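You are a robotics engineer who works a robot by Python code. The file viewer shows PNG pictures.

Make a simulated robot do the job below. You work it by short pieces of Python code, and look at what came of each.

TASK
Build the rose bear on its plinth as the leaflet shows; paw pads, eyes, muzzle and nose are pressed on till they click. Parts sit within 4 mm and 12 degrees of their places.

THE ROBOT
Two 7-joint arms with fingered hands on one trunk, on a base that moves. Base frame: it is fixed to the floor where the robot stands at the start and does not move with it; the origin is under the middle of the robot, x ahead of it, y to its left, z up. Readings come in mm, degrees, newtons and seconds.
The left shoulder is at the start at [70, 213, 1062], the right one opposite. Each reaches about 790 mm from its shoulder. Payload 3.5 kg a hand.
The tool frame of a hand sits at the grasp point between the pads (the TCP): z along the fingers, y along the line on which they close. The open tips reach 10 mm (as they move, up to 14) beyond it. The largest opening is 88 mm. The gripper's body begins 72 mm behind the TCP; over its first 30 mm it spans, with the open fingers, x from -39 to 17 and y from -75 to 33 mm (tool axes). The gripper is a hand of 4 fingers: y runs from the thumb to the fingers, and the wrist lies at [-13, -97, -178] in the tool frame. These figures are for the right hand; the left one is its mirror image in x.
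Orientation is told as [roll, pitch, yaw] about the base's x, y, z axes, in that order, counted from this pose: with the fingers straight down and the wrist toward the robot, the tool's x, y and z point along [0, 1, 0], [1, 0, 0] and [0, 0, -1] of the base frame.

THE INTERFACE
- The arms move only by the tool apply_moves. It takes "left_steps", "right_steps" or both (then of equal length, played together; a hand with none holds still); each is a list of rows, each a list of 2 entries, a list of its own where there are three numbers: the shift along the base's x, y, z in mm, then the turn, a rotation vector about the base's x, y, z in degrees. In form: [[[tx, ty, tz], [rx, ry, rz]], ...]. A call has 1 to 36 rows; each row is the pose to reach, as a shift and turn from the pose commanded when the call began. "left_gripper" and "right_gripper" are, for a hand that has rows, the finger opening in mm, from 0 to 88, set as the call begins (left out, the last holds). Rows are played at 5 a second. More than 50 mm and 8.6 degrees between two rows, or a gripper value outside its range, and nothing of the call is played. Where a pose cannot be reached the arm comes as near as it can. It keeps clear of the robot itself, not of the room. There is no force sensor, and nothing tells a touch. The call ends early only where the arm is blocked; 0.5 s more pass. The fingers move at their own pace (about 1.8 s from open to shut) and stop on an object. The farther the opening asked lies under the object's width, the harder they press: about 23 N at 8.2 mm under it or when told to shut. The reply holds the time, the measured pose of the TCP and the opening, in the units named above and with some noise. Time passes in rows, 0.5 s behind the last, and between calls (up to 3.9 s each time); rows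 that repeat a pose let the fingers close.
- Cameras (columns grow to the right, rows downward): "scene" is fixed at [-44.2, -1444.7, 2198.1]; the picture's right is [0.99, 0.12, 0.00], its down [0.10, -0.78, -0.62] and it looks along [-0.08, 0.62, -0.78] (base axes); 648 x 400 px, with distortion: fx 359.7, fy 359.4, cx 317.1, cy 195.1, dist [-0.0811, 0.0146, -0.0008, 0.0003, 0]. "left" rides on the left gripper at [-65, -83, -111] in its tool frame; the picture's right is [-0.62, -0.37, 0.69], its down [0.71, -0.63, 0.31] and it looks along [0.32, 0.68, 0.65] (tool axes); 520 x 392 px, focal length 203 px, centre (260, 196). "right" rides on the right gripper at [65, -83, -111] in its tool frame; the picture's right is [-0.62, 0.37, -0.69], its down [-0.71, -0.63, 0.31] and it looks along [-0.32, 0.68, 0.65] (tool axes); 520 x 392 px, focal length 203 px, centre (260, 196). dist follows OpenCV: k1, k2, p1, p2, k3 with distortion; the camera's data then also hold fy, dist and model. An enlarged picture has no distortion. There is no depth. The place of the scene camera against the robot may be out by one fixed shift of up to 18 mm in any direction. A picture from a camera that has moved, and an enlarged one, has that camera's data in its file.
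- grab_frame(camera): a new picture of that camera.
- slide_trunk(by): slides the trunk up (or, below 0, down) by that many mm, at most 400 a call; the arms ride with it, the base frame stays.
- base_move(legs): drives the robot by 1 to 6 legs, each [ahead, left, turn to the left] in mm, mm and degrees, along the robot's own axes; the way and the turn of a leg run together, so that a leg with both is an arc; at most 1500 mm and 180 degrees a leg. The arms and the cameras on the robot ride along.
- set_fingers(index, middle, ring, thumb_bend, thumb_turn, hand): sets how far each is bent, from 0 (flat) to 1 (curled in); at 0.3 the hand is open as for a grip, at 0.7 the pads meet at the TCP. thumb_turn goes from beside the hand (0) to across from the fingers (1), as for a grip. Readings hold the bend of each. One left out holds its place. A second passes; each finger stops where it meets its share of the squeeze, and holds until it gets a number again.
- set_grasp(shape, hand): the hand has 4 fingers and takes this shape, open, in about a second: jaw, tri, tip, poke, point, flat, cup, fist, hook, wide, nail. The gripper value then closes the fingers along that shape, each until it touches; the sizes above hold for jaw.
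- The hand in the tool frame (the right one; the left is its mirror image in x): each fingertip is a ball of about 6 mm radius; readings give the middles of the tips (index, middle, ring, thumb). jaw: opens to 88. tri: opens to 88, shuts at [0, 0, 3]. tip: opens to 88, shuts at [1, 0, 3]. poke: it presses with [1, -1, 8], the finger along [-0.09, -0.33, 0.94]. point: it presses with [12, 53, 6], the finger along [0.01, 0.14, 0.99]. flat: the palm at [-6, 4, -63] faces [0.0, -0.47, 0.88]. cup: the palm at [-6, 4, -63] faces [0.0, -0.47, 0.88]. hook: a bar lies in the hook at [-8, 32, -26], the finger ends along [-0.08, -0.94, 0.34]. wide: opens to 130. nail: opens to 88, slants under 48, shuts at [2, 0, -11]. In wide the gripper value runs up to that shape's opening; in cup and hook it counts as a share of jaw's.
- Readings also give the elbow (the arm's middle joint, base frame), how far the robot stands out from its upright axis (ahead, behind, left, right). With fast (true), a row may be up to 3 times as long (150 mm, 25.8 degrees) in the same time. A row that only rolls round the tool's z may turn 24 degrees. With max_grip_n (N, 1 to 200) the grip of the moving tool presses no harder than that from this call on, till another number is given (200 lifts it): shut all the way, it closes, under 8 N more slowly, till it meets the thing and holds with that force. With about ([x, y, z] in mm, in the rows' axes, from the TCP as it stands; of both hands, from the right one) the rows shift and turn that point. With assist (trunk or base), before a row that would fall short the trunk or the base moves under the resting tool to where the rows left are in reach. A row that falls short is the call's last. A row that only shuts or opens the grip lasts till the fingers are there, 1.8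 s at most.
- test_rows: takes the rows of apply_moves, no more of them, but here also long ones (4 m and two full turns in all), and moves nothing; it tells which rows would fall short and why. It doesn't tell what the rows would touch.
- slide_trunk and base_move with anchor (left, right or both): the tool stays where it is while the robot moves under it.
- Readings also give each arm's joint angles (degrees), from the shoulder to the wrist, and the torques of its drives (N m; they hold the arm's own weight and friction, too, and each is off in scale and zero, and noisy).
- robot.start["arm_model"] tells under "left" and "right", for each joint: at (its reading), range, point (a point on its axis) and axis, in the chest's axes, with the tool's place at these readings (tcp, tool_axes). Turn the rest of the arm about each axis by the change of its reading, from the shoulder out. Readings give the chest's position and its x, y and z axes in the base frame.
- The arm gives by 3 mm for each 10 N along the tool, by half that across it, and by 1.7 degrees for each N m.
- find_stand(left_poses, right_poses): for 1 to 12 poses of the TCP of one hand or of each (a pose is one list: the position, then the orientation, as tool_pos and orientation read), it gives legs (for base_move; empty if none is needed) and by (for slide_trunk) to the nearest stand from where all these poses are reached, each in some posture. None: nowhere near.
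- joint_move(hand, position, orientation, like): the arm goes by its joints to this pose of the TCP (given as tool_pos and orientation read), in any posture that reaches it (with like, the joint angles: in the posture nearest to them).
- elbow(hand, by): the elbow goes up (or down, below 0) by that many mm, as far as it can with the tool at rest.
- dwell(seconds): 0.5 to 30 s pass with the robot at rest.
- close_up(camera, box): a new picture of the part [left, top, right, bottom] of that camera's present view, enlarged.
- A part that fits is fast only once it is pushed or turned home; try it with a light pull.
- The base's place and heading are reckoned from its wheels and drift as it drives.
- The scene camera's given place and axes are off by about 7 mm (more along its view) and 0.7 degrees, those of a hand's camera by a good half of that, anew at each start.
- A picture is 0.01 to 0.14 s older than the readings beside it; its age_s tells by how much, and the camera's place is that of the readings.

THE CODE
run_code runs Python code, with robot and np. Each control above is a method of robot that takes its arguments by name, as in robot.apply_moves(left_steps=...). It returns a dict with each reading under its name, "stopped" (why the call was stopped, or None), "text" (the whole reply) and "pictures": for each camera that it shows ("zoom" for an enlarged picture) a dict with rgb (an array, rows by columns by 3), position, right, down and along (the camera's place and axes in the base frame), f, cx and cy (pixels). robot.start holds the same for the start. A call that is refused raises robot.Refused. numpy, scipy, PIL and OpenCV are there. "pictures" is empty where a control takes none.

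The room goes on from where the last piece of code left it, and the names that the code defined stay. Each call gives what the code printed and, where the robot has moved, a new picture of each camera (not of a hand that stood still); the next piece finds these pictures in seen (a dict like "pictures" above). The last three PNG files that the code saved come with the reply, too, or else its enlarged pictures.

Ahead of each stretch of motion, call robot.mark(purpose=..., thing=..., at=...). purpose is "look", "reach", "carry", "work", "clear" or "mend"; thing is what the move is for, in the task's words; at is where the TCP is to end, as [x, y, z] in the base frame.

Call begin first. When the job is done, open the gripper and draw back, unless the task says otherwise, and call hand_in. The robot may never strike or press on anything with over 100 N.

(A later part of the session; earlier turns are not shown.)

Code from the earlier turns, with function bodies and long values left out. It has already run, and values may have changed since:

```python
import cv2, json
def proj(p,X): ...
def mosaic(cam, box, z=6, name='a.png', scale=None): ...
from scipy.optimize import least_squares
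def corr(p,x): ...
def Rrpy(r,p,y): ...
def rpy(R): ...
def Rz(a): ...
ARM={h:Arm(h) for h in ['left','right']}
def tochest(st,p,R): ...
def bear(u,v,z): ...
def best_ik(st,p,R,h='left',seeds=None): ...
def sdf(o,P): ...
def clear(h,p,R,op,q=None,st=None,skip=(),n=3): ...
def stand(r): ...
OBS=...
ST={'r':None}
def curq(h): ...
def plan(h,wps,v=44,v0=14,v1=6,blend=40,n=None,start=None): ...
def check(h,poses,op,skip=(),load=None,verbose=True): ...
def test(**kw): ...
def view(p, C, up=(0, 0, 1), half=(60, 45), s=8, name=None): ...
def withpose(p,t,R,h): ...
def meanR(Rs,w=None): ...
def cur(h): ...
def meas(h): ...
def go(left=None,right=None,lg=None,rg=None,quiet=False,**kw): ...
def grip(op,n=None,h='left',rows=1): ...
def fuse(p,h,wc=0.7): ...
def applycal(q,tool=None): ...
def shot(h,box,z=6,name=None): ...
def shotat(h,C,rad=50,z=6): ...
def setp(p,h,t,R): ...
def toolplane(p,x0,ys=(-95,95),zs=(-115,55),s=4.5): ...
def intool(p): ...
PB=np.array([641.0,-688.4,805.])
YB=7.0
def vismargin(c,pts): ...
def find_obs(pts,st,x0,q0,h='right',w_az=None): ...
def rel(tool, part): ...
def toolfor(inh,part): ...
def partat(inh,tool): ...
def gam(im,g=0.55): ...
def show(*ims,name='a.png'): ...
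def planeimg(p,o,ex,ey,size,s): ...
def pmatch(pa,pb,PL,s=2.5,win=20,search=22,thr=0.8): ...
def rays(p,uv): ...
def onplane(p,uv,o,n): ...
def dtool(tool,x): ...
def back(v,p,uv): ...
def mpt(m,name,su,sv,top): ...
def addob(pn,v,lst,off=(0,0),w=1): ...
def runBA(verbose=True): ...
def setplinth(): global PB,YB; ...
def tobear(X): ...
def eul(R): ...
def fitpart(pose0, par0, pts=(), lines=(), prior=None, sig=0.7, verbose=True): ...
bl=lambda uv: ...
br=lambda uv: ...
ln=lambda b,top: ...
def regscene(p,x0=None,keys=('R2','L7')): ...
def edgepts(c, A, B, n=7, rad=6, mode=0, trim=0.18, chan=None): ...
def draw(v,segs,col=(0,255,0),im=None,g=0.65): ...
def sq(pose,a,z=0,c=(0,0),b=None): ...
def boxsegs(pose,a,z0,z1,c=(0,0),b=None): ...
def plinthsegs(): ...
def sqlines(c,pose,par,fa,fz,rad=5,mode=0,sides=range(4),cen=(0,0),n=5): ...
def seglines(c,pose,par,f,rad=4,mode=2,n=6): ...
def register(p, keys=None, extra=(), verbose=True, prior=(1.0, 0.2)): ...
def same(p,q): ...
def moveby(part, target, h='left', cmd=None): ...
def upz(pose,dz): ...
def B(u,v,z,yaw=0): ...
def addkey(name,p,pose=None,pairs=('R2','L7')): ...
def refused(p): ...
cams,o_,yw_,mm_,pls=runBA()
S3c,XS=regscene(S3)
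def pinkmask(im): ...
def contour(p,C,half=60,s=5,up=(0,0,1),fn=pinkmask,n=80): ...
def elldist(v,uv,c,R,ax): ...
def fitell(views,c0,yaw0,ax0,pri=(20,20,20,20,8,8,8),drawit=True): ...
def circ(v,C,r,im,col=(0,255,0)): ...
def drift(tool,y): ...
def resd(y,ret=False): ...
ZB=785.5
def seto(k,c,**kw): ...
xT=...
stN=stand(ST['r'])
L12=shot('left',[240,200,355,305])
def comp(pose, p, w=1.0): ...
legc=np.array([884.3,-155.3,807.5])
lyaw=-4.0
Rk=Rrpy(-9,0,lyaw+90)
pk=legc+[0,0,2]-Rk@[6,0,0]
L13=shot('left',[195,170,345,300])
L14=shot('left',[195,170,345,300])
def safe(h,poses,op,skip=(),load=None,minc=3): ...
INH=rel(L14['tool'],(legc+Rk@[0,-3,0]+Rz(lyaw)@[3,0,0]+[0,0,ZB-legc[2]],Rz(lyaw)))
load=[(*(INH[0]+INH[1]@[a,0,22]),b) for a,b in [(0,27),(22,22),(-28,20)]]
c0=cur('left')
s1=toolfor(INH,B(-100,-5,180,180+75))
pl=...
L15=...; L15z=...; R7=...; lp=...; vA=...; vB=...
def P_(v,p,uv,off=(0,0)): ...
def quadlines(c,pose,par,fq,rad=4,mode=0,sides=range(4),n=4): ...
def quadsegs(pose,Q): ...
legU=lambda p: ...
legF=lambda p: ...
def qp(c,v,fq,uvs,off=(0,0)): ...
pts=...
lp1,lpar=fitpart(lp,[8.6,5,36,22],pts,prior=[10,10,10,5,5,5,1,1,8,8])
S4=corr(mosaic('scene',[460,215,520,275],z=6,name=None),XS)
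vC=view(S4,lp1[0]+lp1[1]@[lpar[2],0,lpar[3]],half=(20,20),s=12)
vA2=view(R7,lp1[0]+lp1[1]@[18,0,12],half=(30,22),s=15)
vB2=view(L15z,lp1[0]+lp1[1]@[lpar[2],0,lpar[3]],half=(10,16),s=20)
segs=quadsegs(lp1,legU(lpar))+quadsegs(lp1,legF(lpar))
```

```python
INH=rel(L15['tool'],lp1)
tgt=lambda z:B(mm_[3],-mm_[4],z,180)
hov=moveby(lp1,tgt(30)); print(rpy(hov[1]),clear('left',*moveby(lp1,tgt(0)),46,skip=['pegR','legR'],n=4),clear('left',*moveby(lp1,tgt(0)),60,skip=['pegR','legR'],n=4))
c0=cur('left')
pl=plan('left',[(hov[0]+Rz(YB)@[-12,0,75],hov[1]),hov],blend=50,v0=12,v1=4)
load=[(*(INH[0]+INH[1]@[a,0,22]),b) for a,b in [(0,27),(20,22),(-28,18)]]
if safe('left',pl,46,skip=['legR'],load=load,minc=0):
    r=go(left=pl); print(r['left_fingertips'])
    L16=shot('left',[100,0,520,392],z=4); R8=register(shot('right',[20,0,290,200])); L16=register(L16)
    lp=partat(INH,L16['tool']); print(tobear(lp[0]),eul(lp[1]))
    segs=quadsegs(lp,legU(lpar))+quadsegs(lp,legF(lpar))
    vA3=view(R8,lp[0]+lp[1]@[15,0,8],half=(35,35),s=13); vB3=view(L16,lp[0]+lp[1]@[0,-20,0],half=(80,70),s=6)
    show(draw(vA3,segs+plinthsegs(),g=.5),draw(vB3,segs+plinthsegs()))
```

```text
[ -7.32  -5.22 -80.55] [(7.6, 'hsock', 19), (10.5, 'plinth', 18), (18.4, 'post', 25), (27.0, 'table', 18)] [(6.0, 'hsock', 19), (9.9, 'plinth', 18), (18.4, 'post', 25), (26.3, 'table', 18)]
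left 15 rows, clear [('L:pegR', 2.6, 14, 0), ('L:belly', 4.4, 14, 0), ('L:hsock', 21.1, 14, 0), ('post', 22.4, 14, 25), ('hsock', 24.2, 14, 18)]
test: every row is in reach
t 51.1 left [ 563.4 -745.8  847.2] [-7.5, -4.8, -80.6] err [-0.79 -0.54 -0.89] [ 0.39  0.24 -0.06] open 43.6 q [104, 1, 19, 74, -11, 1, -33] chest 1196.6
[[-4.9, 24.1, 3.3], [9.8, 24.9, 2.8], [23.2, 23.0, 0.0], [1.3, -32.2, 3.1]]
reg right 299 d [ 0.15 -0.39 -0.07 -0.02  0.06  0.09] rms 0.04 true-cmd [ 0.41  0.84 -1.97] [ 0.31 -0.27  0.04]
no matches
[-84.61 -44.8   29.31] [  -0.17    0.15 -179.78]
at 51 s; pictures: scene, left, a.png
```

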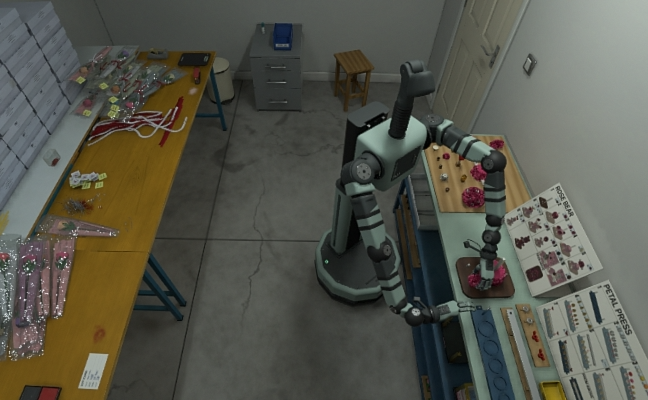

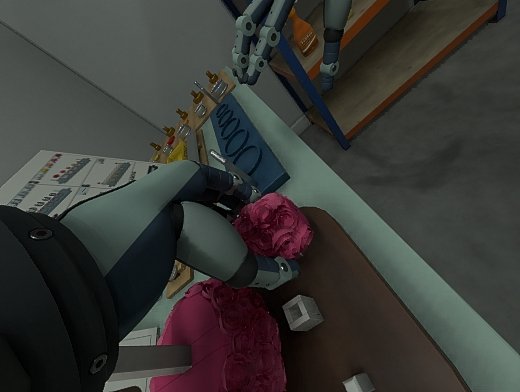

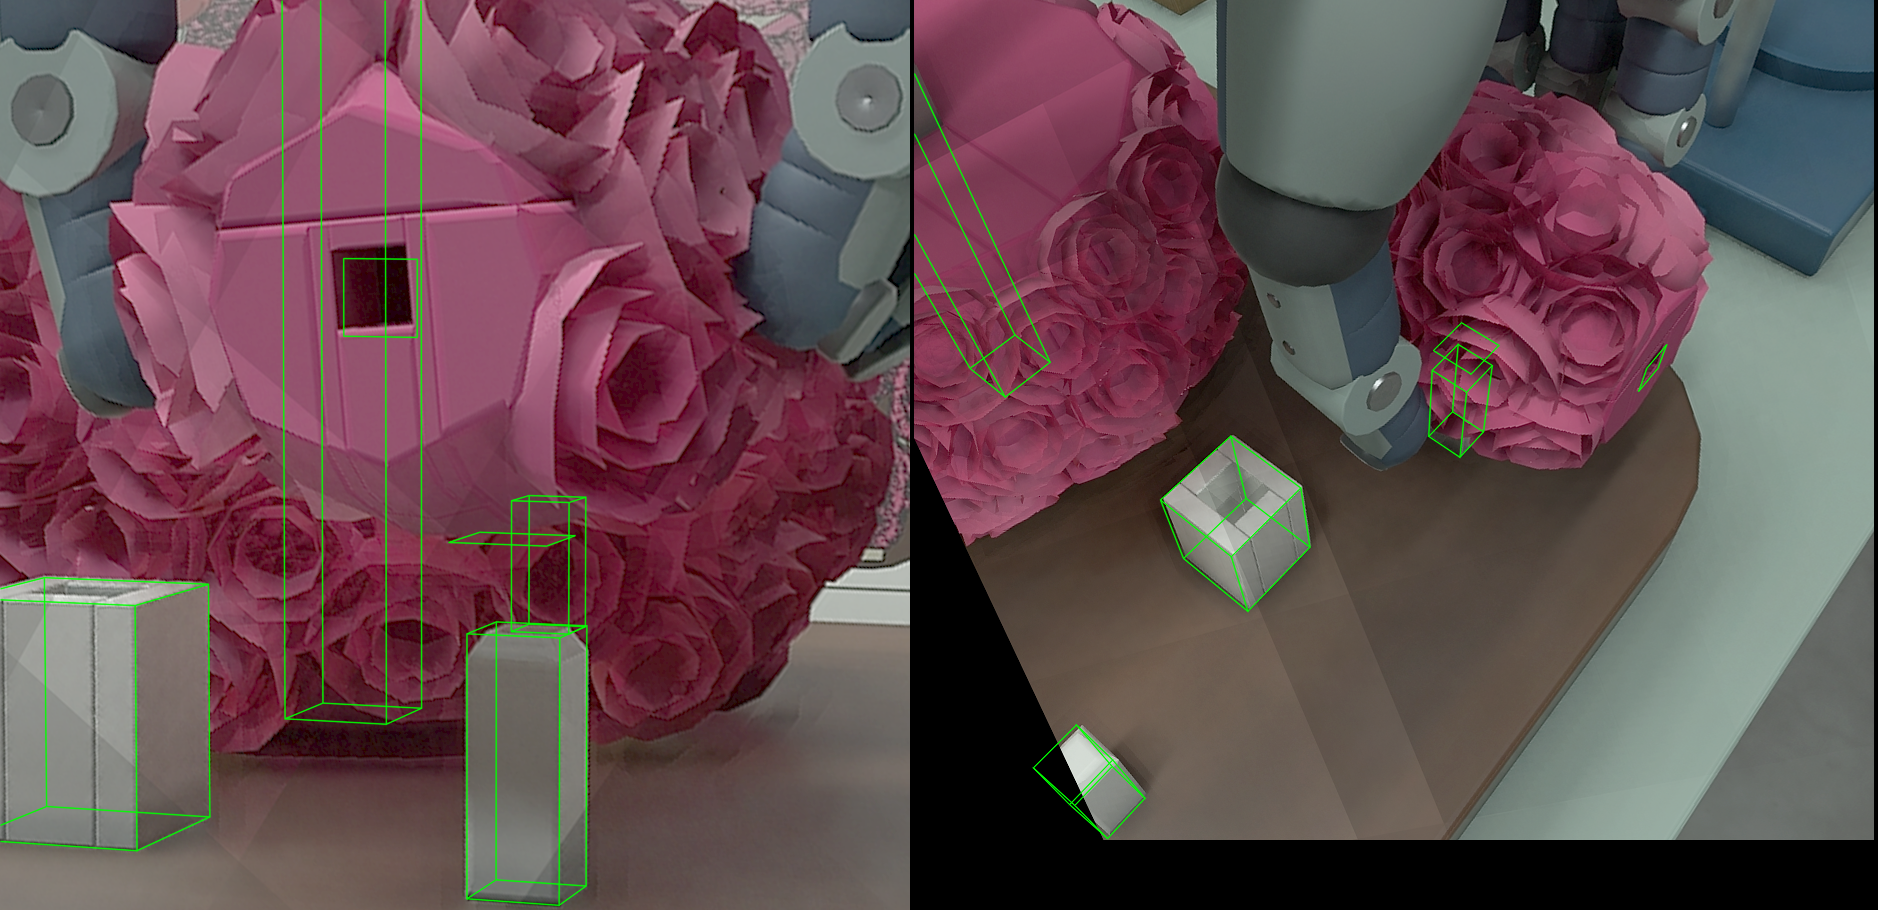

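```python
def transport(c,tool_then,tool_now):
    Rr=tool_now[1]@tool_then[1].T; q=dict(c); q['position']=tool_now[0]+Rr@(c['position']-tool_then[0])
    for k in ('right','down','along'): q[k]=Rr@c[k]
    return q
def regedges(p,segs,rad=5,prior=(0.8,0.15),n=4,verbose=True):
    q=p
    for it in range(2):
        E=[(A,B_,uv) for A,B_ in segs for uv in edgepts(q,A,B_,n=n,rad=rad if it==0 else 3)]
        def f(y):
            c=applycal(p,dtool(p['tool'],y)); o=[]
            for A,B_,uv in E:
                a,b=proj(c,A),proj(c,B_); d=(b-a)/np.linalg.norm(b-a); w=uv-a; o.append((d[0]*w[1]-d[1]*w[0])/0.8)
            return np.r_[o,y/np.repeat(prior,3)]
        s=least_squares(f,np.zeros(6),loss='cauchy',f_scale=1.5); q=applycal(p,dtool(p['tool'],s.x))
    if verbose: print('edge reg',len(E),s.x,'med',round(float(np.median(np.abs(s.fun[:-6]))*.8),2))
    return q
def hsocksegs(): return sq((PB,Rz(YB)),2*mm_[1],mm_[2],(mm_[0],0))
hb=sq((PB,Rz(YB)),2*mm_[1],0,(mm_[0],0)); lb=sq((PB,Rz(YB)),2*mm_[5],0,(mm_[3],mm_[4])); rb=sq((PB,Rz(YB)),2*mm_[5],0,(mm_[3],-mm_[4]))
L16=regedges(L16,hsocksegs()+[hb[2],hb[3],lb[2],rb[2],rb[3]])
R7t=transport(R7,L15['tool'],L16['tool'])
lp0=partat(INH,L16['tool'])
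pts=[(R7t,f,uv) for c,f,uv in qp(R7,vA,legU,[(553,454),(493,423),(434,449),(490,477)])]+qp(R8,vA3,legF,[(332,250),(405,246),(412,325),(338,330)])
pts+=[(R7t,f,uv) for c,f,uv in qp(R7,vA,legF,[(730,121),(766,143),(769,193),(731,172)])]
pts+=[(L16 if False else same(L15z,L16),(lambda p:(p[2],0,p[3])),P_(vB,L15z,(1383,359),(1044,0)))]
hs=lambda p:((p[2],-12,p[3]+p[4]),(p[2],12,p[3]+p[4])); vs_=lambda s:(lambda p:((p[2],s*p[5],p[3]+3),(p[2],s*p[5],p[3]-10)))
lines=[(R8,hs,P_(vA3,R8,uv)) for uv in [(220,228),(573,201)]]+[(R8,vs_(-1),P_(vA3,R8,uv)) for uv in [(308,230),(322,430)]]+[(R8,vs_(1),P_(vA3,R8,uv)) for uv in [(422,220),(441,430)]]
lines+=[(R7t,hs,P_(vA2,R7,uv)) for uv in [(517,11),(727,155)]]+[(R7t,vs_(-1),P_(vA2,R7,uv)) for uv in [(577,66),(583,262)]]+[(R7t,vs_(1),P_(vA2,R7,uv)) for uv in [(664,112),(670,312)]]
lp2,lpar2=fitpart(lp0,[8.4,5.5,33,21,5,4.3],pts,lines,prior=[10,10,10,8,8,8,1,1,8,8,2,2])
print(tobear(lp2[0])-[mm_[3],-mm_[4],0])
```

```text
edge reg 32 [-0.06  0.55  0.63 -0.05  0.11  0.25] med 0.23
bear [-83.51 -45.34  30.85] eul [   4.09    0.4  -179.1 ] par [ 8.39  5.63 33.63 20.03  5.07  4.49] 
 sd [0.31 0.21 0.23 0.23 0.42 0.46 0.12 0.07 0.3  0.31 0.09 0.05] res [ 0.8 -1.1 -0.   1.1 -0.8 -0.4  0.1  0.5 -0.6  0.2  0.3  0.4 -0.1 -0.2 -0.  -0.4 -0.2 -1.  -0.5 -0.3 -0.4 -0.7  0.5 -0.6  2.9 -2.1  0.  -0.4  0.1  0.4  2.2
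  0.2 -0.2  1.1  0.6 -0.1 -0.7 -0.4]
[ 0.05  0.41 30.85]
at 51 s; pictures: none, as the robot has not moved
```

```python
INH=rel(L16['tool'],lp2); lpar=lpar2
t1=moveby(lp2,tgt(26)); 
r=go(left=plan('left',[t1,upz(t1,-11)],v=3.5,v0=3,v1=2.5,blend=1))
L17=regedges(shot('left',[225,180,400,392]),hsocksegs()+[hb[2],hb[3]]); R9=register(shot('right',[20,0,290,200]))
lp=partat(INH,L17['tool']); print(tobear(lp[0])-[mm_[3],-mm_[4],0],eul(lp[1]),r['left_fingertips'])
segs=quadsegs(lp,legU(lpar))+quadsegs(lp,legF(lpar))
show(draw(view(R9,lp[0]+lp[1]@[15,0,8],half=(35,30),s=11),segs+plinthsegs(),g=.5),draw(view(L17,lp[0]+lp[1]@[25,0,20],half=(25,30),s=11),segs))
```

```text
t 53.7 left [ 565.7 -749.   833.4] [-7.9, -0.8, -81.5] err [ 1.21 -1.97  1.33] [ 0.29  0.28 -0.08] open 40.8 q [100, 0, 18, 67, -10, -6, -32] chest 1196.5
edge reg 24 [ 0.32  0.14  0.2  -0.39  0.24 -0.  ] med 0.36
reg right 292 d [ 0.15 -0.35 -0.16 -0.03  0.05  0.05] rms 0.04 true-cmd [ 0.37  0.89 -2.15] [ 0.33 -0.26  0.04]
[ 1.45 -1.81 15.33] [  0.38  -0.3  179.66] [[-5.5, 22.2, 3.1], [9.6, 24.1, 2.9], [22.6, 22.0, -0.6], [-0.3, -31.2, 1.9]]
at 54 s; pictures: scene, left, a.png
```

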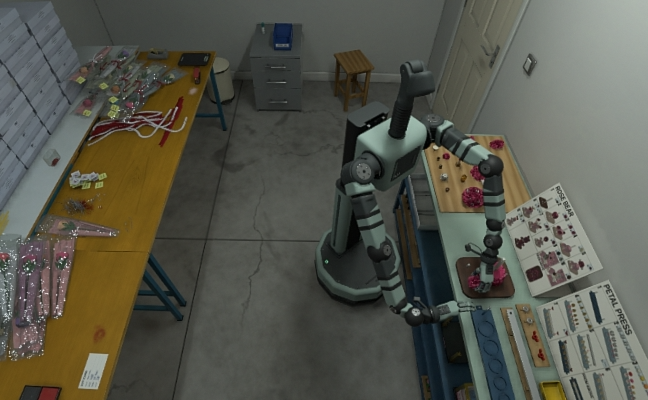

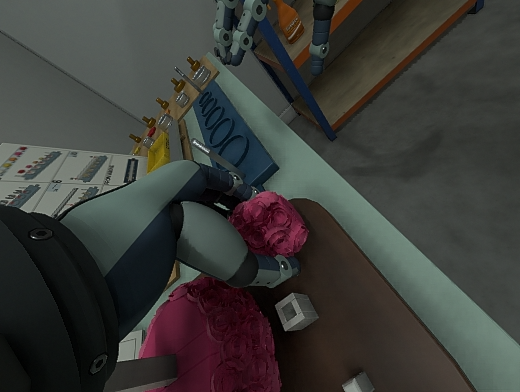

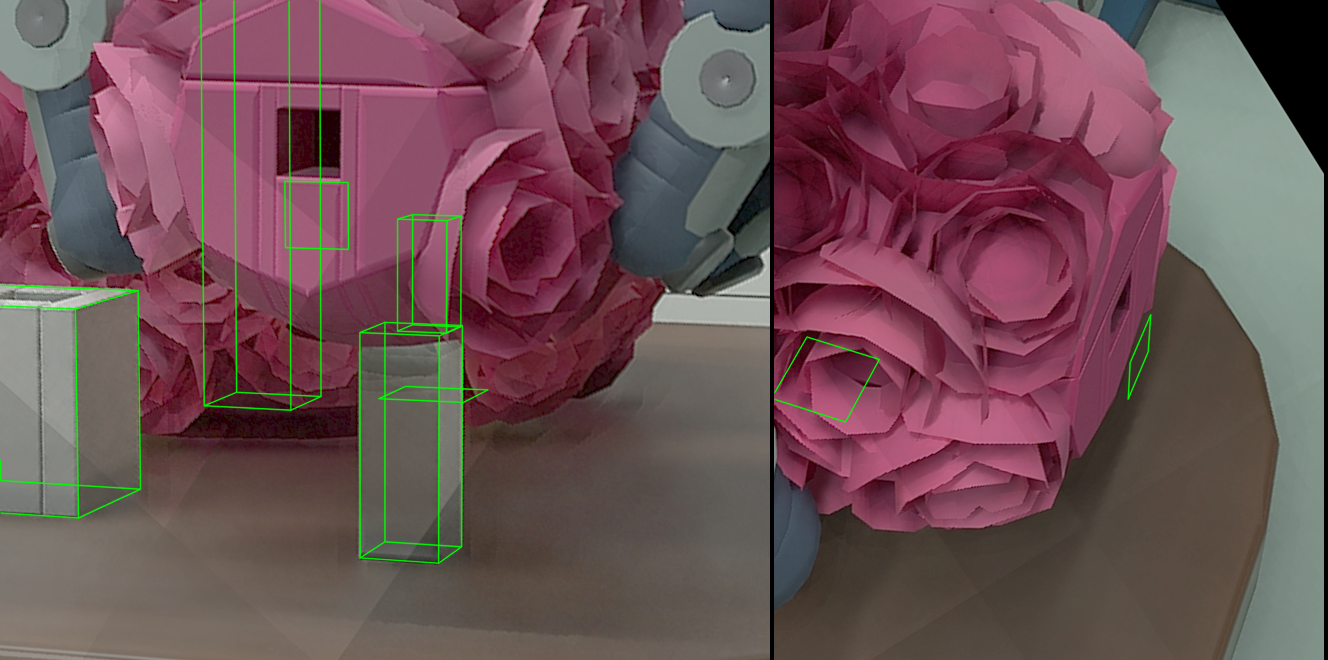

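```python
robot.mark(purpose='mend',thing='right leg of the bear',at=upz(cur('left'),3.5)[0].round().tolist())
r=go(left=[upz(cur('left'),2),upz(cur('left'),3.5)])
L18=regedges(shot('left',[225,180,400,392]),hsocksegs()+[hb[2],hb[3]]); R10=register(shot('right',[20,0,290,200]))
print(L18['tool'][0]-L18['cmd'][0],L17['tool'][0]-L17['cmd'][0],L16['tool'][0]-L16['cmd'][0])
lp=upz(partat(INH,L18['tool']),6); Cc=lp[0]+lp[1]@[lpar[2],0,lpar[3]]
vA4=view(R10,Cc,half=(22,18),s=20); vB4=view(L18,Cc,half=(12,18),s=20); S5=corr(mosaic('scene',[440,235,530,300],z=6,name=None),XS); vC4=view(S5,Cc,half=(30,30),s=9)
show(gam(vA4['rgb']),gam(vB4['rgb']),draw(vC4,quadsegs(lp,legF(lpar))))
```

```text
t 54.3 left [ 565.8 -746.4  834.3] [-7.8, -0.8, -81.4] err [ 1.31  0.63 -1.27] [0.31 0.18 0.02] open 40.4 q [101, 0, 18, 68, -10, -6, -32] chest 1195.1
edge reg 24 [ 0.14 -0.27 -0.06 -0.01  0.25 -0.  ] med 0.09
reg right 296 d [ 0.18 -0.35 -0.14 -0.01  0.06  0.09] rms 0.04 true-cmd [ 0.59  0.89 -2.04] [ 0.32 -0.27  0.04]
[ 1.1   0.33 -1.07] [ 1.05 -0.72  0.81] [-0.72  0.71  0.36]
at 54 s; pictures: scene, a.png
```

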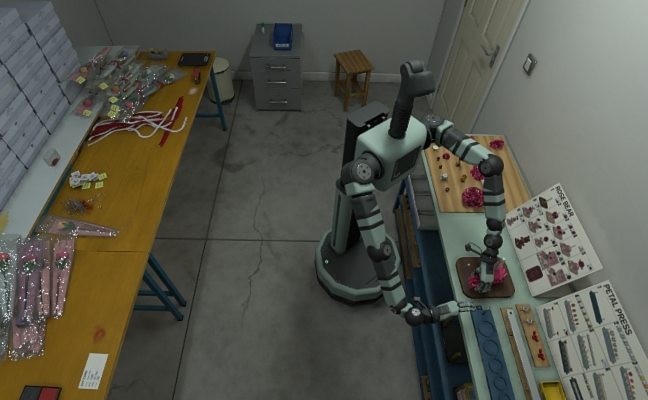

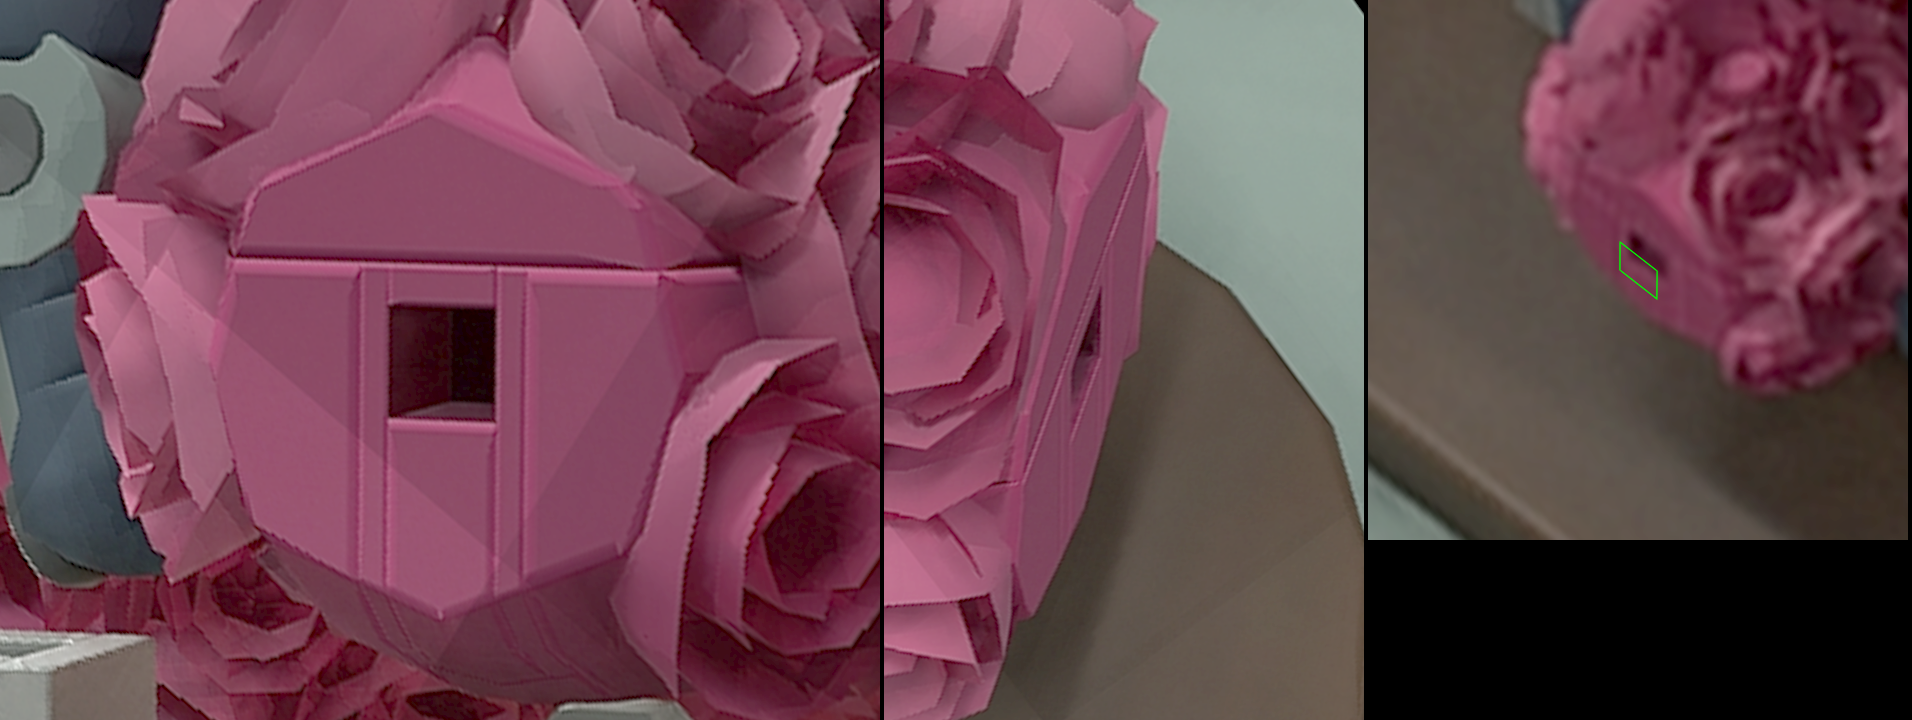

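```python
fixp=lambda f,par:(lambda p:f(par))
def legfit(cR_,cL_,pose,pts=(),lines=(),rad=3,pri=(5,5,5,3,3,3)):
    par=lpar
    if len(pts): pose,_=fitpart(pose,[],[(c,fixp(f,par),uv) for c,f,uv in pts],[(c,fixp(f,par),uv) for c,f,uv in lines],prior=pri,verbose=False)
    for it in range(2):
        L_=quadlines(cR_,pose,par,legF,rad=rad)+seglines(cR_,pose,par,lambda p:((p[2],-10,p[3]+p[4]),(p[2],10,p[3]+p[4])),rad=rad)
        for s_ in (1,-1): L_+=seglines(cR_,pose,par,lambda p,s_=s_:((p[2],s_*p[5],p[3]+3),(p[2],s_*p[5],p[3]-9)),rad=2.5)
        L_+=seglines(cL_,pose,par,lambda p:((p[2],-10,p[3]+p[4]),(p[2],10,p[3]+p[4])),rad=rad)+quadlines(cL_,pose,par,legF,rad=2.5,sides=[0,1])
        pose,_=fitpart(pose,[],[(c,fixp(f,par),uv) for c,f,uv in pts],[(c,fixp(f,par),uv) for c,f,uv in L_],prior=pri,verbose=False)
    return pose
def legsegs(lp):
    p=lpar; T=lambda a:lp[0]+lp[1]@np.array(a)
    return quadsegs(lp,legU(p))+quadsegs(lp,legF(p))+[(T((p[2],-11,p[3]+p[4])),T((p[2],11,p[3]+p[4])))]+[(T((p[2],s_*p[5],p[3]+4)),T((p[2],s_*p[5],p[3]-10))) for s_ in (1,-1)]
pts=qp(R10,vA4,legF,[(389,304),(496,308),(494,420),(387,418)])+[(L18,lambda p:legF(p)[1],P_(vB4,L18,(1102,286),(884,0)))]
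lines=[(L18,hs,P_(vB4,L18,uv,(884,0))) for uv in [(1147,150),(1028,480)]]
lp3=legfit(R10,L18,lp,pts,lines); print(tobear(lp3[0])-[mm_[3],-mm_[4],0],eul(lp3[1]))
show(draw(vA4,legsegs(lp3)+plinthsegs()),draw(vB4,legsegs(lp3)),draw(vC4,legsegs(lp3)))
```

```text
[ 3.18  0.86 22.35] [  -1.03   -0.99 -179.38]
at 54 s; pictures: a.png
```

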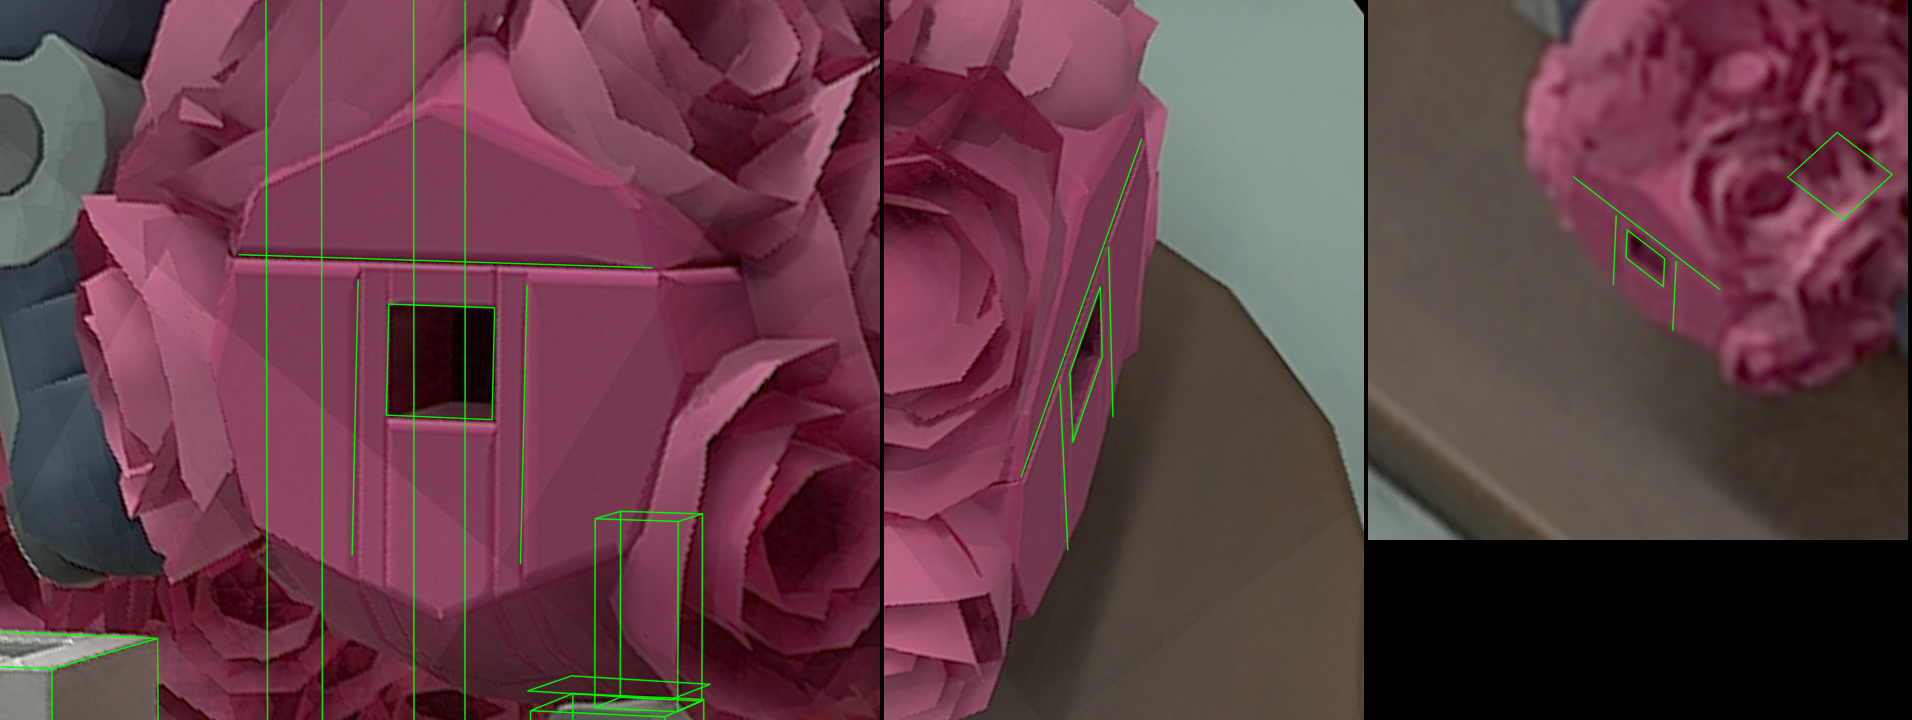

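```python
def enh(im,k=2.5):
    g=im.astype(np.float32).sum(2)/3; b=cv2.GaussianBlur(g,(0,0),12); o=np.clip(128+k*100*(g-b)/(b+10),0,255).astype(np.uint8); return np.dstack([o]*3)
vB5=view(L18,Cc+[0,0,-3],half=(8,15),s=28); vA5=view(R10,Cc+[0,0,-8],half=(24,15),s=28)
show(enh(vB5['rgb']),enh(vA5['rgb']))
```

```text
at 54 s; pictures: a.png
```

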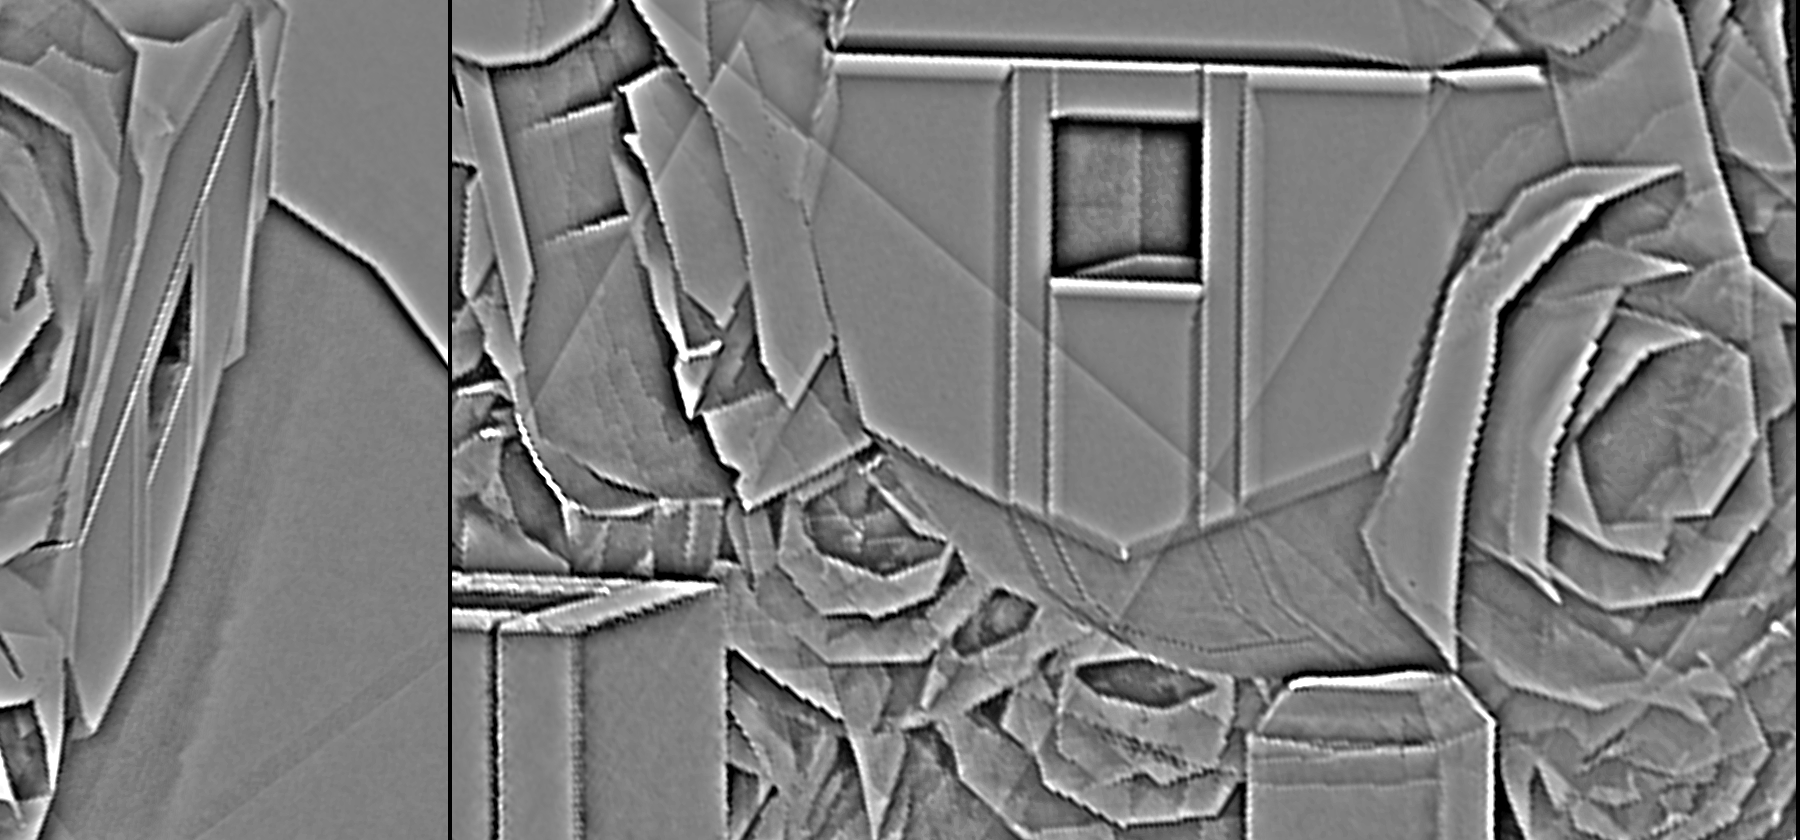

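```python
vi_=lambda s:(lambda p:((p[2],s*p[1]/2,p[3]+3),(p[2],s*p[1]/2,p[3]-10)))
ln=[(L18,f,P_(vB5,L18,uv)) for f,uvs in [(vs_(-1),[(137,410),(135,635)]),(vi_(-1),[(149,385),(146,615)]),(vi_(1),[(194,250),(191,470)]),(vs_(1),[(206,210),(204,440)]),(hs,[(252,66),(82,530)])] for uv in uvs]
ln+=[(R10,f,P_(vA5,R10,uv,(452,0))) for f,uvs in [(vs_(-1),[(1011,75),(1008,500)]),(vi_(-1),[(1053,125),(1048,520)]),(vi_(1),[(1203,125),(1198,525)]),(vs_(1),[(1248,80),(1241,495)]),(hs,[(835,50),(1430,66)])] for uv in uvs]
pts=qp(R10,vA4,legF,[(389,304),(496,308),(494,420),(387,418)])+qp(L18,vB5,legF,[(150,380),(193,260),(191,362),(148,485)])
lp3,lpar3=fitpart(lp3,lpar,pts,ln,prior=[10,10,10,8,8,8,.01,.3,.01,.01,.3,.3],sig=0.5)
print(tobear(lp3[0])-[mm_[3],-mm_[4],0])
```

```text
bear [-79.76 -45.33  23.36] eul [  -0.99    0.79 -179.89] par [ 8.39  5.72 33.63 20.03  5.05  4.47] 
 sd [0.06 0.13 0.11 0.16 0.16 0.18 0.01 0.04 0.01 0.01 0.07 0.04] res [ 0.2 -0.   0.4  0.   0.1  0.5  0.7 -0.   1.1  1.2  0.4 -0.1  0.1 -0.3 -0.1 -0.2 -0.3  0.2 -0.   0.5  0.1 -0.3  0.2 -0.7  0.1  0.2  0.  -0.3 -0.1  0.1  0.1
  0.1 -0.2  0.1  0.3 -0.4]
[ 3.8   0.43 23.36]
at 54 s; pictures: none, as the robot has not moved
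```

```python
lpar=lpar3; INH=rel(L18['tool'],lp3)
def trackleg(v=-1,box=[225,180,400,392],segs=None):
    Lx=regedges(shot('left',box),segs or hsocksegs()+[hb[2],hb[3]]); Rx=register(shot('right',[20,0,290,200]),verbose=False)
    lp=partat(INH,Lx['tool']); a=tobear(lp[0])-[mm_[3],v*mm_[4],0]
    L_=quadlines(Rx,lp,lpar,legF,rad=6); lq,_=fitpart(lp,[],[],[(c,fixp(f,lpar),uv) for c,f,uv in L_],prior=[.3,.3,.3,.1,.1,.1],verbose=False)
    print('by hand',a,'with right cam',tobear(lq[0])-[mm_[3],v*mm_[4],0],eul(lq[1]),'true-cmd',Lx['tool'][0]-Lx['cmd'][0]); return lq,Lx,Rx
t1=moveby(lp3,tgt(23.5))
r=go(left=[((cur('left')[0]+t1[0])/2+[0,0,1],t1[1]),upz(t1,1),t1])
lq,L19,R11=trackleg()
show(draw(view(R11,lq[0]+lq[1]@[15,0,8],half=(30,22),s=11),legsegs(lq)+plinthsegs(),g=.5),draw(view(L19,lq[0]+lq[1]@[25,0,20],half=(25,22),s=11),legsegs(lq)))
```

```text
t 55.2 left [ 562.3 -747.3  836.1] [-8.3, -1.8, -81.5] err [1.36 0.35 0.18] [ 0.33 -0.12  0.03] open 40.0 q [101, 0, 19, 69, -10, -4, -32] chest 1195.2
edge reg 24 [0.38 0.19 0.68 0.07 0.26 0.01] med 0.12
by hand [-0.    0.53 24.85] with right cam [-0.03  0.4  24.62] [  -0.02    0.28 -179.95] true-cmd [0.95 0.81 0.22]
at 55 s; pictures: scene, left, a.png
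```

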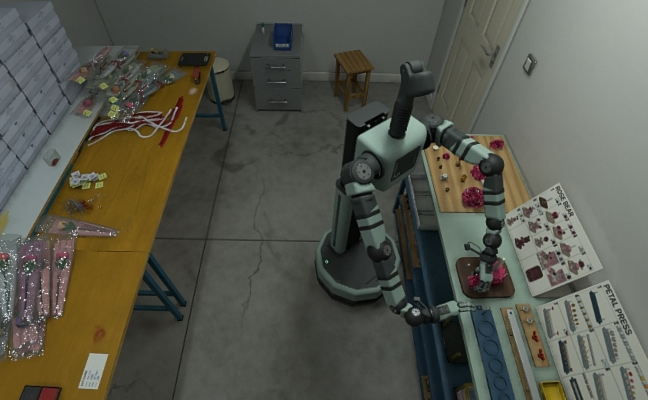

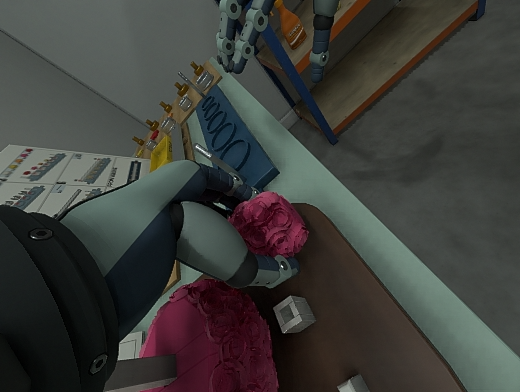

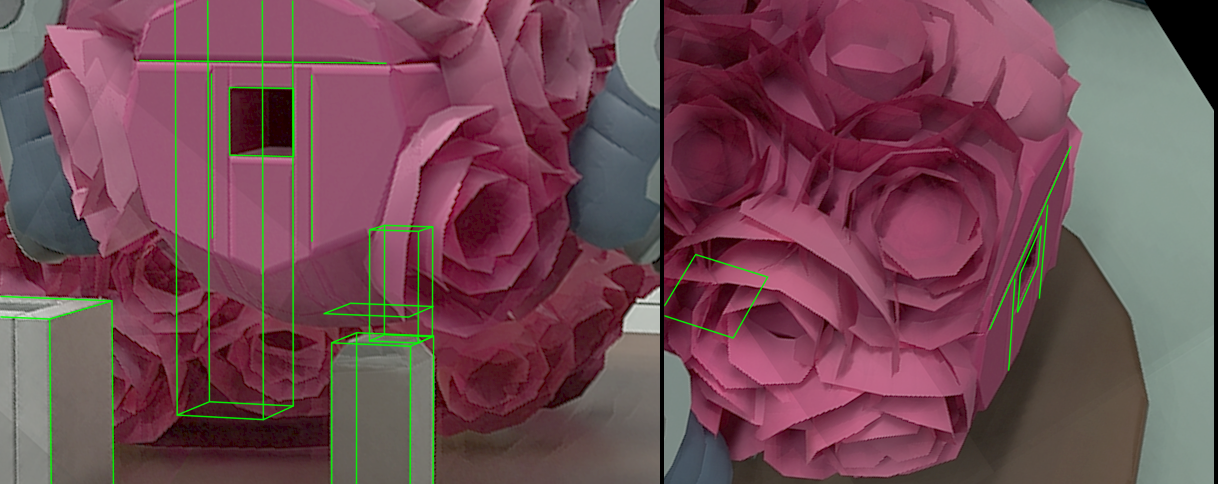

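```python
robot.mark(purpose='carry',thing='right leg of the bear',at=upz(cur('left'),-24.6)[0].round().tolist())
t1=(cur('left')[0]+Rz(YB)@[0,-0.4,-1],cur('left')[1])
r=go(left=[t1,upz(t1,-2),upz(t1,-4),upz(t1,-6)])
lq,L19,R11=trackleg(); print(r['left_fingertips'])
show(draw(view(R11,lq[0]+lq[1]@[15,0,8],half=(30,22),s=11),legsegs(lq)+plinthsegs(),g=.5),draw(view(L19,lq[0]+lq[1]@[25,0,20],half=(25,22),s=11),legsegs(lq)))
```

```text
t 56.3 left [ 562.  -747.4  829.7] [-8.5, -1.7, -81.5] err [1.   0.65 0.78] [0.4  0.09 0.02] open 39.9 q [100, 0, 18, 68, -10, -4, -32] chest 1195.2
edge reg 24 [ 0.14  0.    0.38  0.03  0.17 -0.01] med 0.1
by hand [-0.04 -0.07 18.42] with right cam [-0.13 -0.03 18.19] [  -0.07    0.24 -179.95] true-cmd [0.95 0.6  0.79]
[[-5.3, 23.3, 2.9], [9.2, 24.6, 2.9], [23.3, 23.6, -0.3], [0.6, -30.5, 1.8]]
at 56 s; pictures: scene, left, a.png
```

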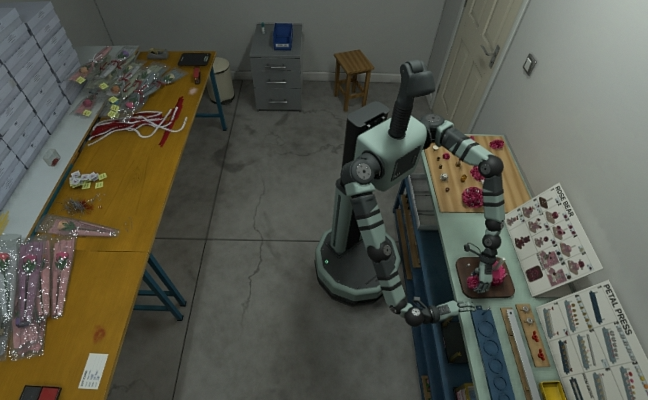

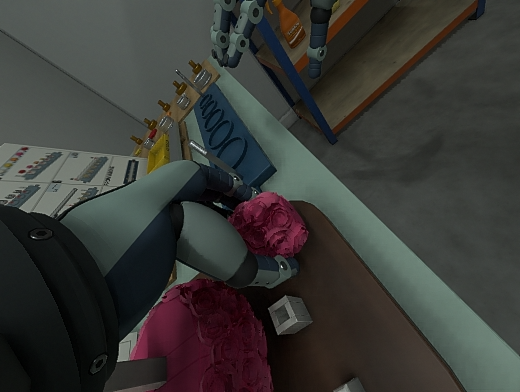

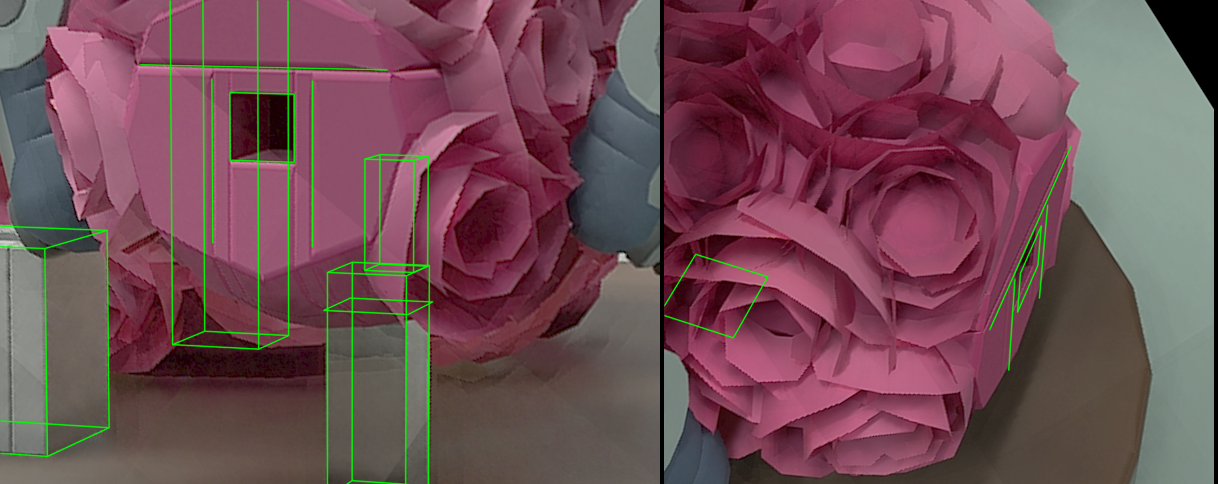

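```python
t2=upz(cur('left'),-18.6); print(clear('left',*t2,58,skip=['pegR','legR'],n=3))
r=go(left=plan('left',[t2],v=5,v0=4,v1=2))
lq,L19,R11=trackleg()
if abs(tobear(lq[0])[2])<1.5:
    robot.mark(purpose='clear',thing='right leg of the bear',at=cur('left')[0].round().tolist())
    r=grip(60)
R12=register(shot('right',[20,0,290,200]),verbose=False)
L_=quadlines(R12,lq,lpar,legF,rad=6); legRp,_=fitpart(lq,[],[],[(c,fixp(f,lpar),uv) for c,f,uv in L_],prior=[.3,.3,1,.1,.1,.1],verbose=False); print(tobear(legRp[0]))
show(draw(view(R12,bear(-100,-45,20),half=(55,35),s=9),legsegs(legRp),g=.5))
```

```text
[(3.3, 'plinth', 12), (7.3, 'hsock', 19), (15.0, 'post', 25)]
t 57.6 left [ 561.1 -748.1  810.7] [-8.4, -1.7, -81.5] err [ 0.1  -0.05  0.38] [ 0.42 -0.01  0.02] open 39.5 q [96, -1, 18, 65, -11, -4, -32] chest 1195.2
edge reg 21 [ 0.2   0.09 -0.18  0.11  0.    0.02] med 0.41
by hand [-0.9  -0.58 -0.63] with right cam [-0.9  -0.47  0.12] [  -0.13    0.45 -179.97] true-cmd [ 0.1  -0.05  0.3 ]
t 58.9 open 60.6 tips [[-5.3, 35.6, 2.7], [9.1, 36.1, 2.7], [22.9, 35.7, 0.0], [-0.1, -37.8, 2.1]]
[-84.49 -46.35   0.27]
at 59 s; pictures: scene, left, a.png
```

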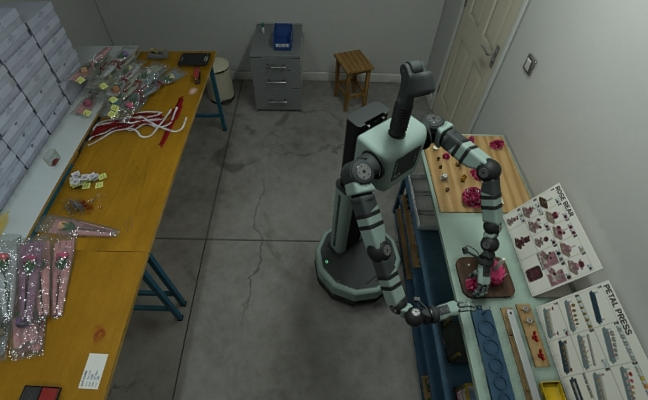

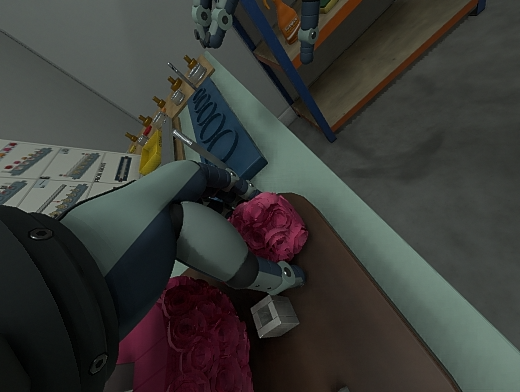

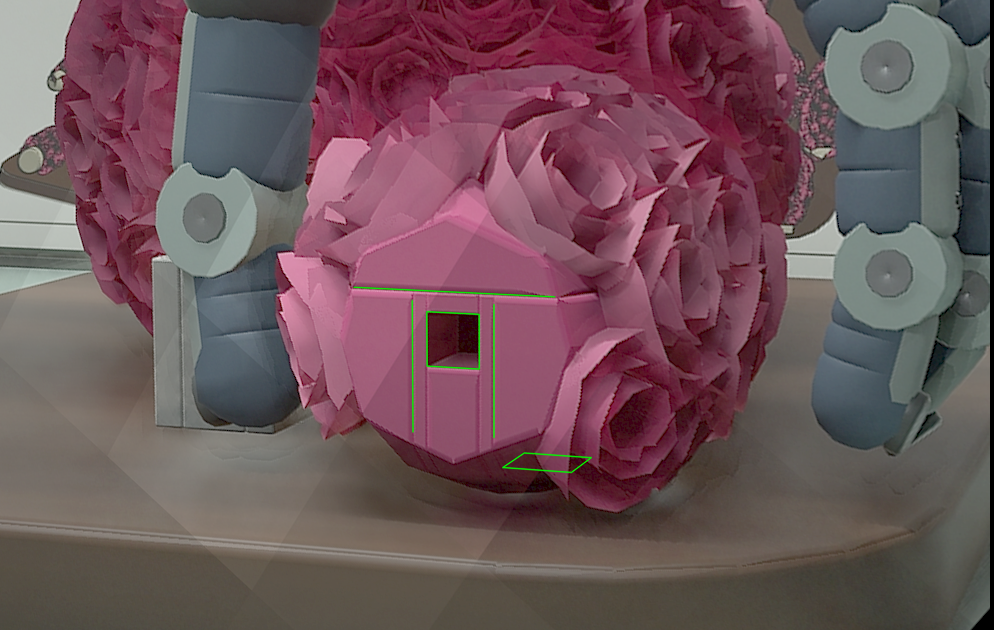

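```python
OBS['legR']=('ell',bear(-82,-45.8,21.5),(42,26,27),YB); OBS['belly']=('ell',bear(0,0,33),(50,54,44),YB)
tc=xT[:3].copy(); c0=cur('left')
for yaw in [20,50,80]:
    Rk=Rrpy(-12,0,yaw); pk=tc+[0,0,1]-Rk@[2,0,2]
    print('yaw',yaw,clear('left',pk,Rk,54,skip=['tail'],n=4))
    pl=plan('left',[upz(c0,110),(np.array([640,-470,980.]),Rrpy(-10,-10,-35)),(np.array([620,-150,940.]),Rrpy(-12,-10,yaw-10)),(pk+[0,0,60],Rk)],blend=70,v0=10)
    safe('left',pl,60)
inh=rel((pk,Rk),(tc*[1,1,0]+[0,0,ZB],Rz(yaw)))
for d in [-45,-30,0,30,45,60]:
    tp=toolfor(inh,(bear(mm_[7],0,0),Rz(YB-90+d))); print(d,clear('left',*tp,38,skip=['pegT'],n=3),int(best_ik(stN,*tp)[0]))
```

```text
yaw 20 [(-2.1, 'ear2', 14), (2.5, 'eye1', 18), (7.7, 'board', 12), (13.2, 'table', 12)]
left 25 rows, clear [('heart', -4.6, 21, 0), ('legR', 0.1, 0, 18), ('ear2', 6.7, 24, 12), ('hsock', 10.8, 0, 18), ('post', 12.4, 5, 13)]
test: left hand would fall short: row 13, 14, 15, 16, 17, 18, 19, 20, 21, 22, 23, 24, 25 (row 13: joint 4 at its end (1 is at the shoulder); short by 8.0 mm and 1.0 degrees; another posture of the arm reaches the last pose; with assist the robot looks for a place from which the rows are in reach)
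yaw 50 [(2.6, 'ear2', 2), (7.7, 'board', 12), (7.8, 'eye1', 19), (13.2, 'table', 12)]
left 27 rows, clear [('legR', 0.1, 0, 18), ('heart', 5.3, 23, 0), ('hsock', 10.8, 0, 18), ('post', 11.6, 5, 13), ('plinth', 13.2, 0, 12)]
test: left hand would fall short: row 14, 15, 16, 17, 18, 19, 20, 21, 22, 23, 24, 25, 26, 27 (row 14: joint 4 at its end (1 is at the shoulder); short by 36.0 mm and 8.0 degrees; another posture of the arm reaches the last pose; with assist the robot looks for a place from which the rows are in reach)
yaw 80 [(7.7, 'board', 12), (13.2, 'table', 12), (17.5, 'pad2', 13), (19.1, 'ear2', 1)]
left 31 rows, clear [('legR', 0.1, 0, 18), ('heart', 9.9, 26, 6), ('hsock', 10.8, 0, 18), ('post', 12.0, 5, 13), ('plinth', 13.1, 0, 12)]
test: left hand would fall short: row 14, 15, 16, 17, 18, 19, 20, 21, 22, 23, 24, 25, 26, 27, 28, 29, 30, 31 (row 14: joint 4 at its end (1 is at the shoulder); short by 11.0 mm and 3.0 degrees; another posture of the arm reaches the last pose; with assist the robot looks for a place from which the rows are in reach)
-45 [(-5.4, 'belly', 1), (7.7, 'plinth', 12), (24.2, 'table', 12)] -1
-30 [(2.4, 'belly', 1), (7.7, 'plinth', 12), (24.2, 'table', 12)] -1
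0 [(7.7, 'plinth', 12), (16.7, 'belly', 0), (24.2, 'table', 12)] 18
30 [(7.5, 'belly', 19), (7.8, 'plinth', 12), (24.2, 'table', 12)] 39
45 [(0.3, 'belly', 19), (4.2, 'post', 27), (8.2, 'plinth', 12)] 37
60 [(-7.8, 'post', 27), (-6.3, 'belly', 20), (8.2, 'plinth', 12)] 33
at 59 s; pictures: scene
```

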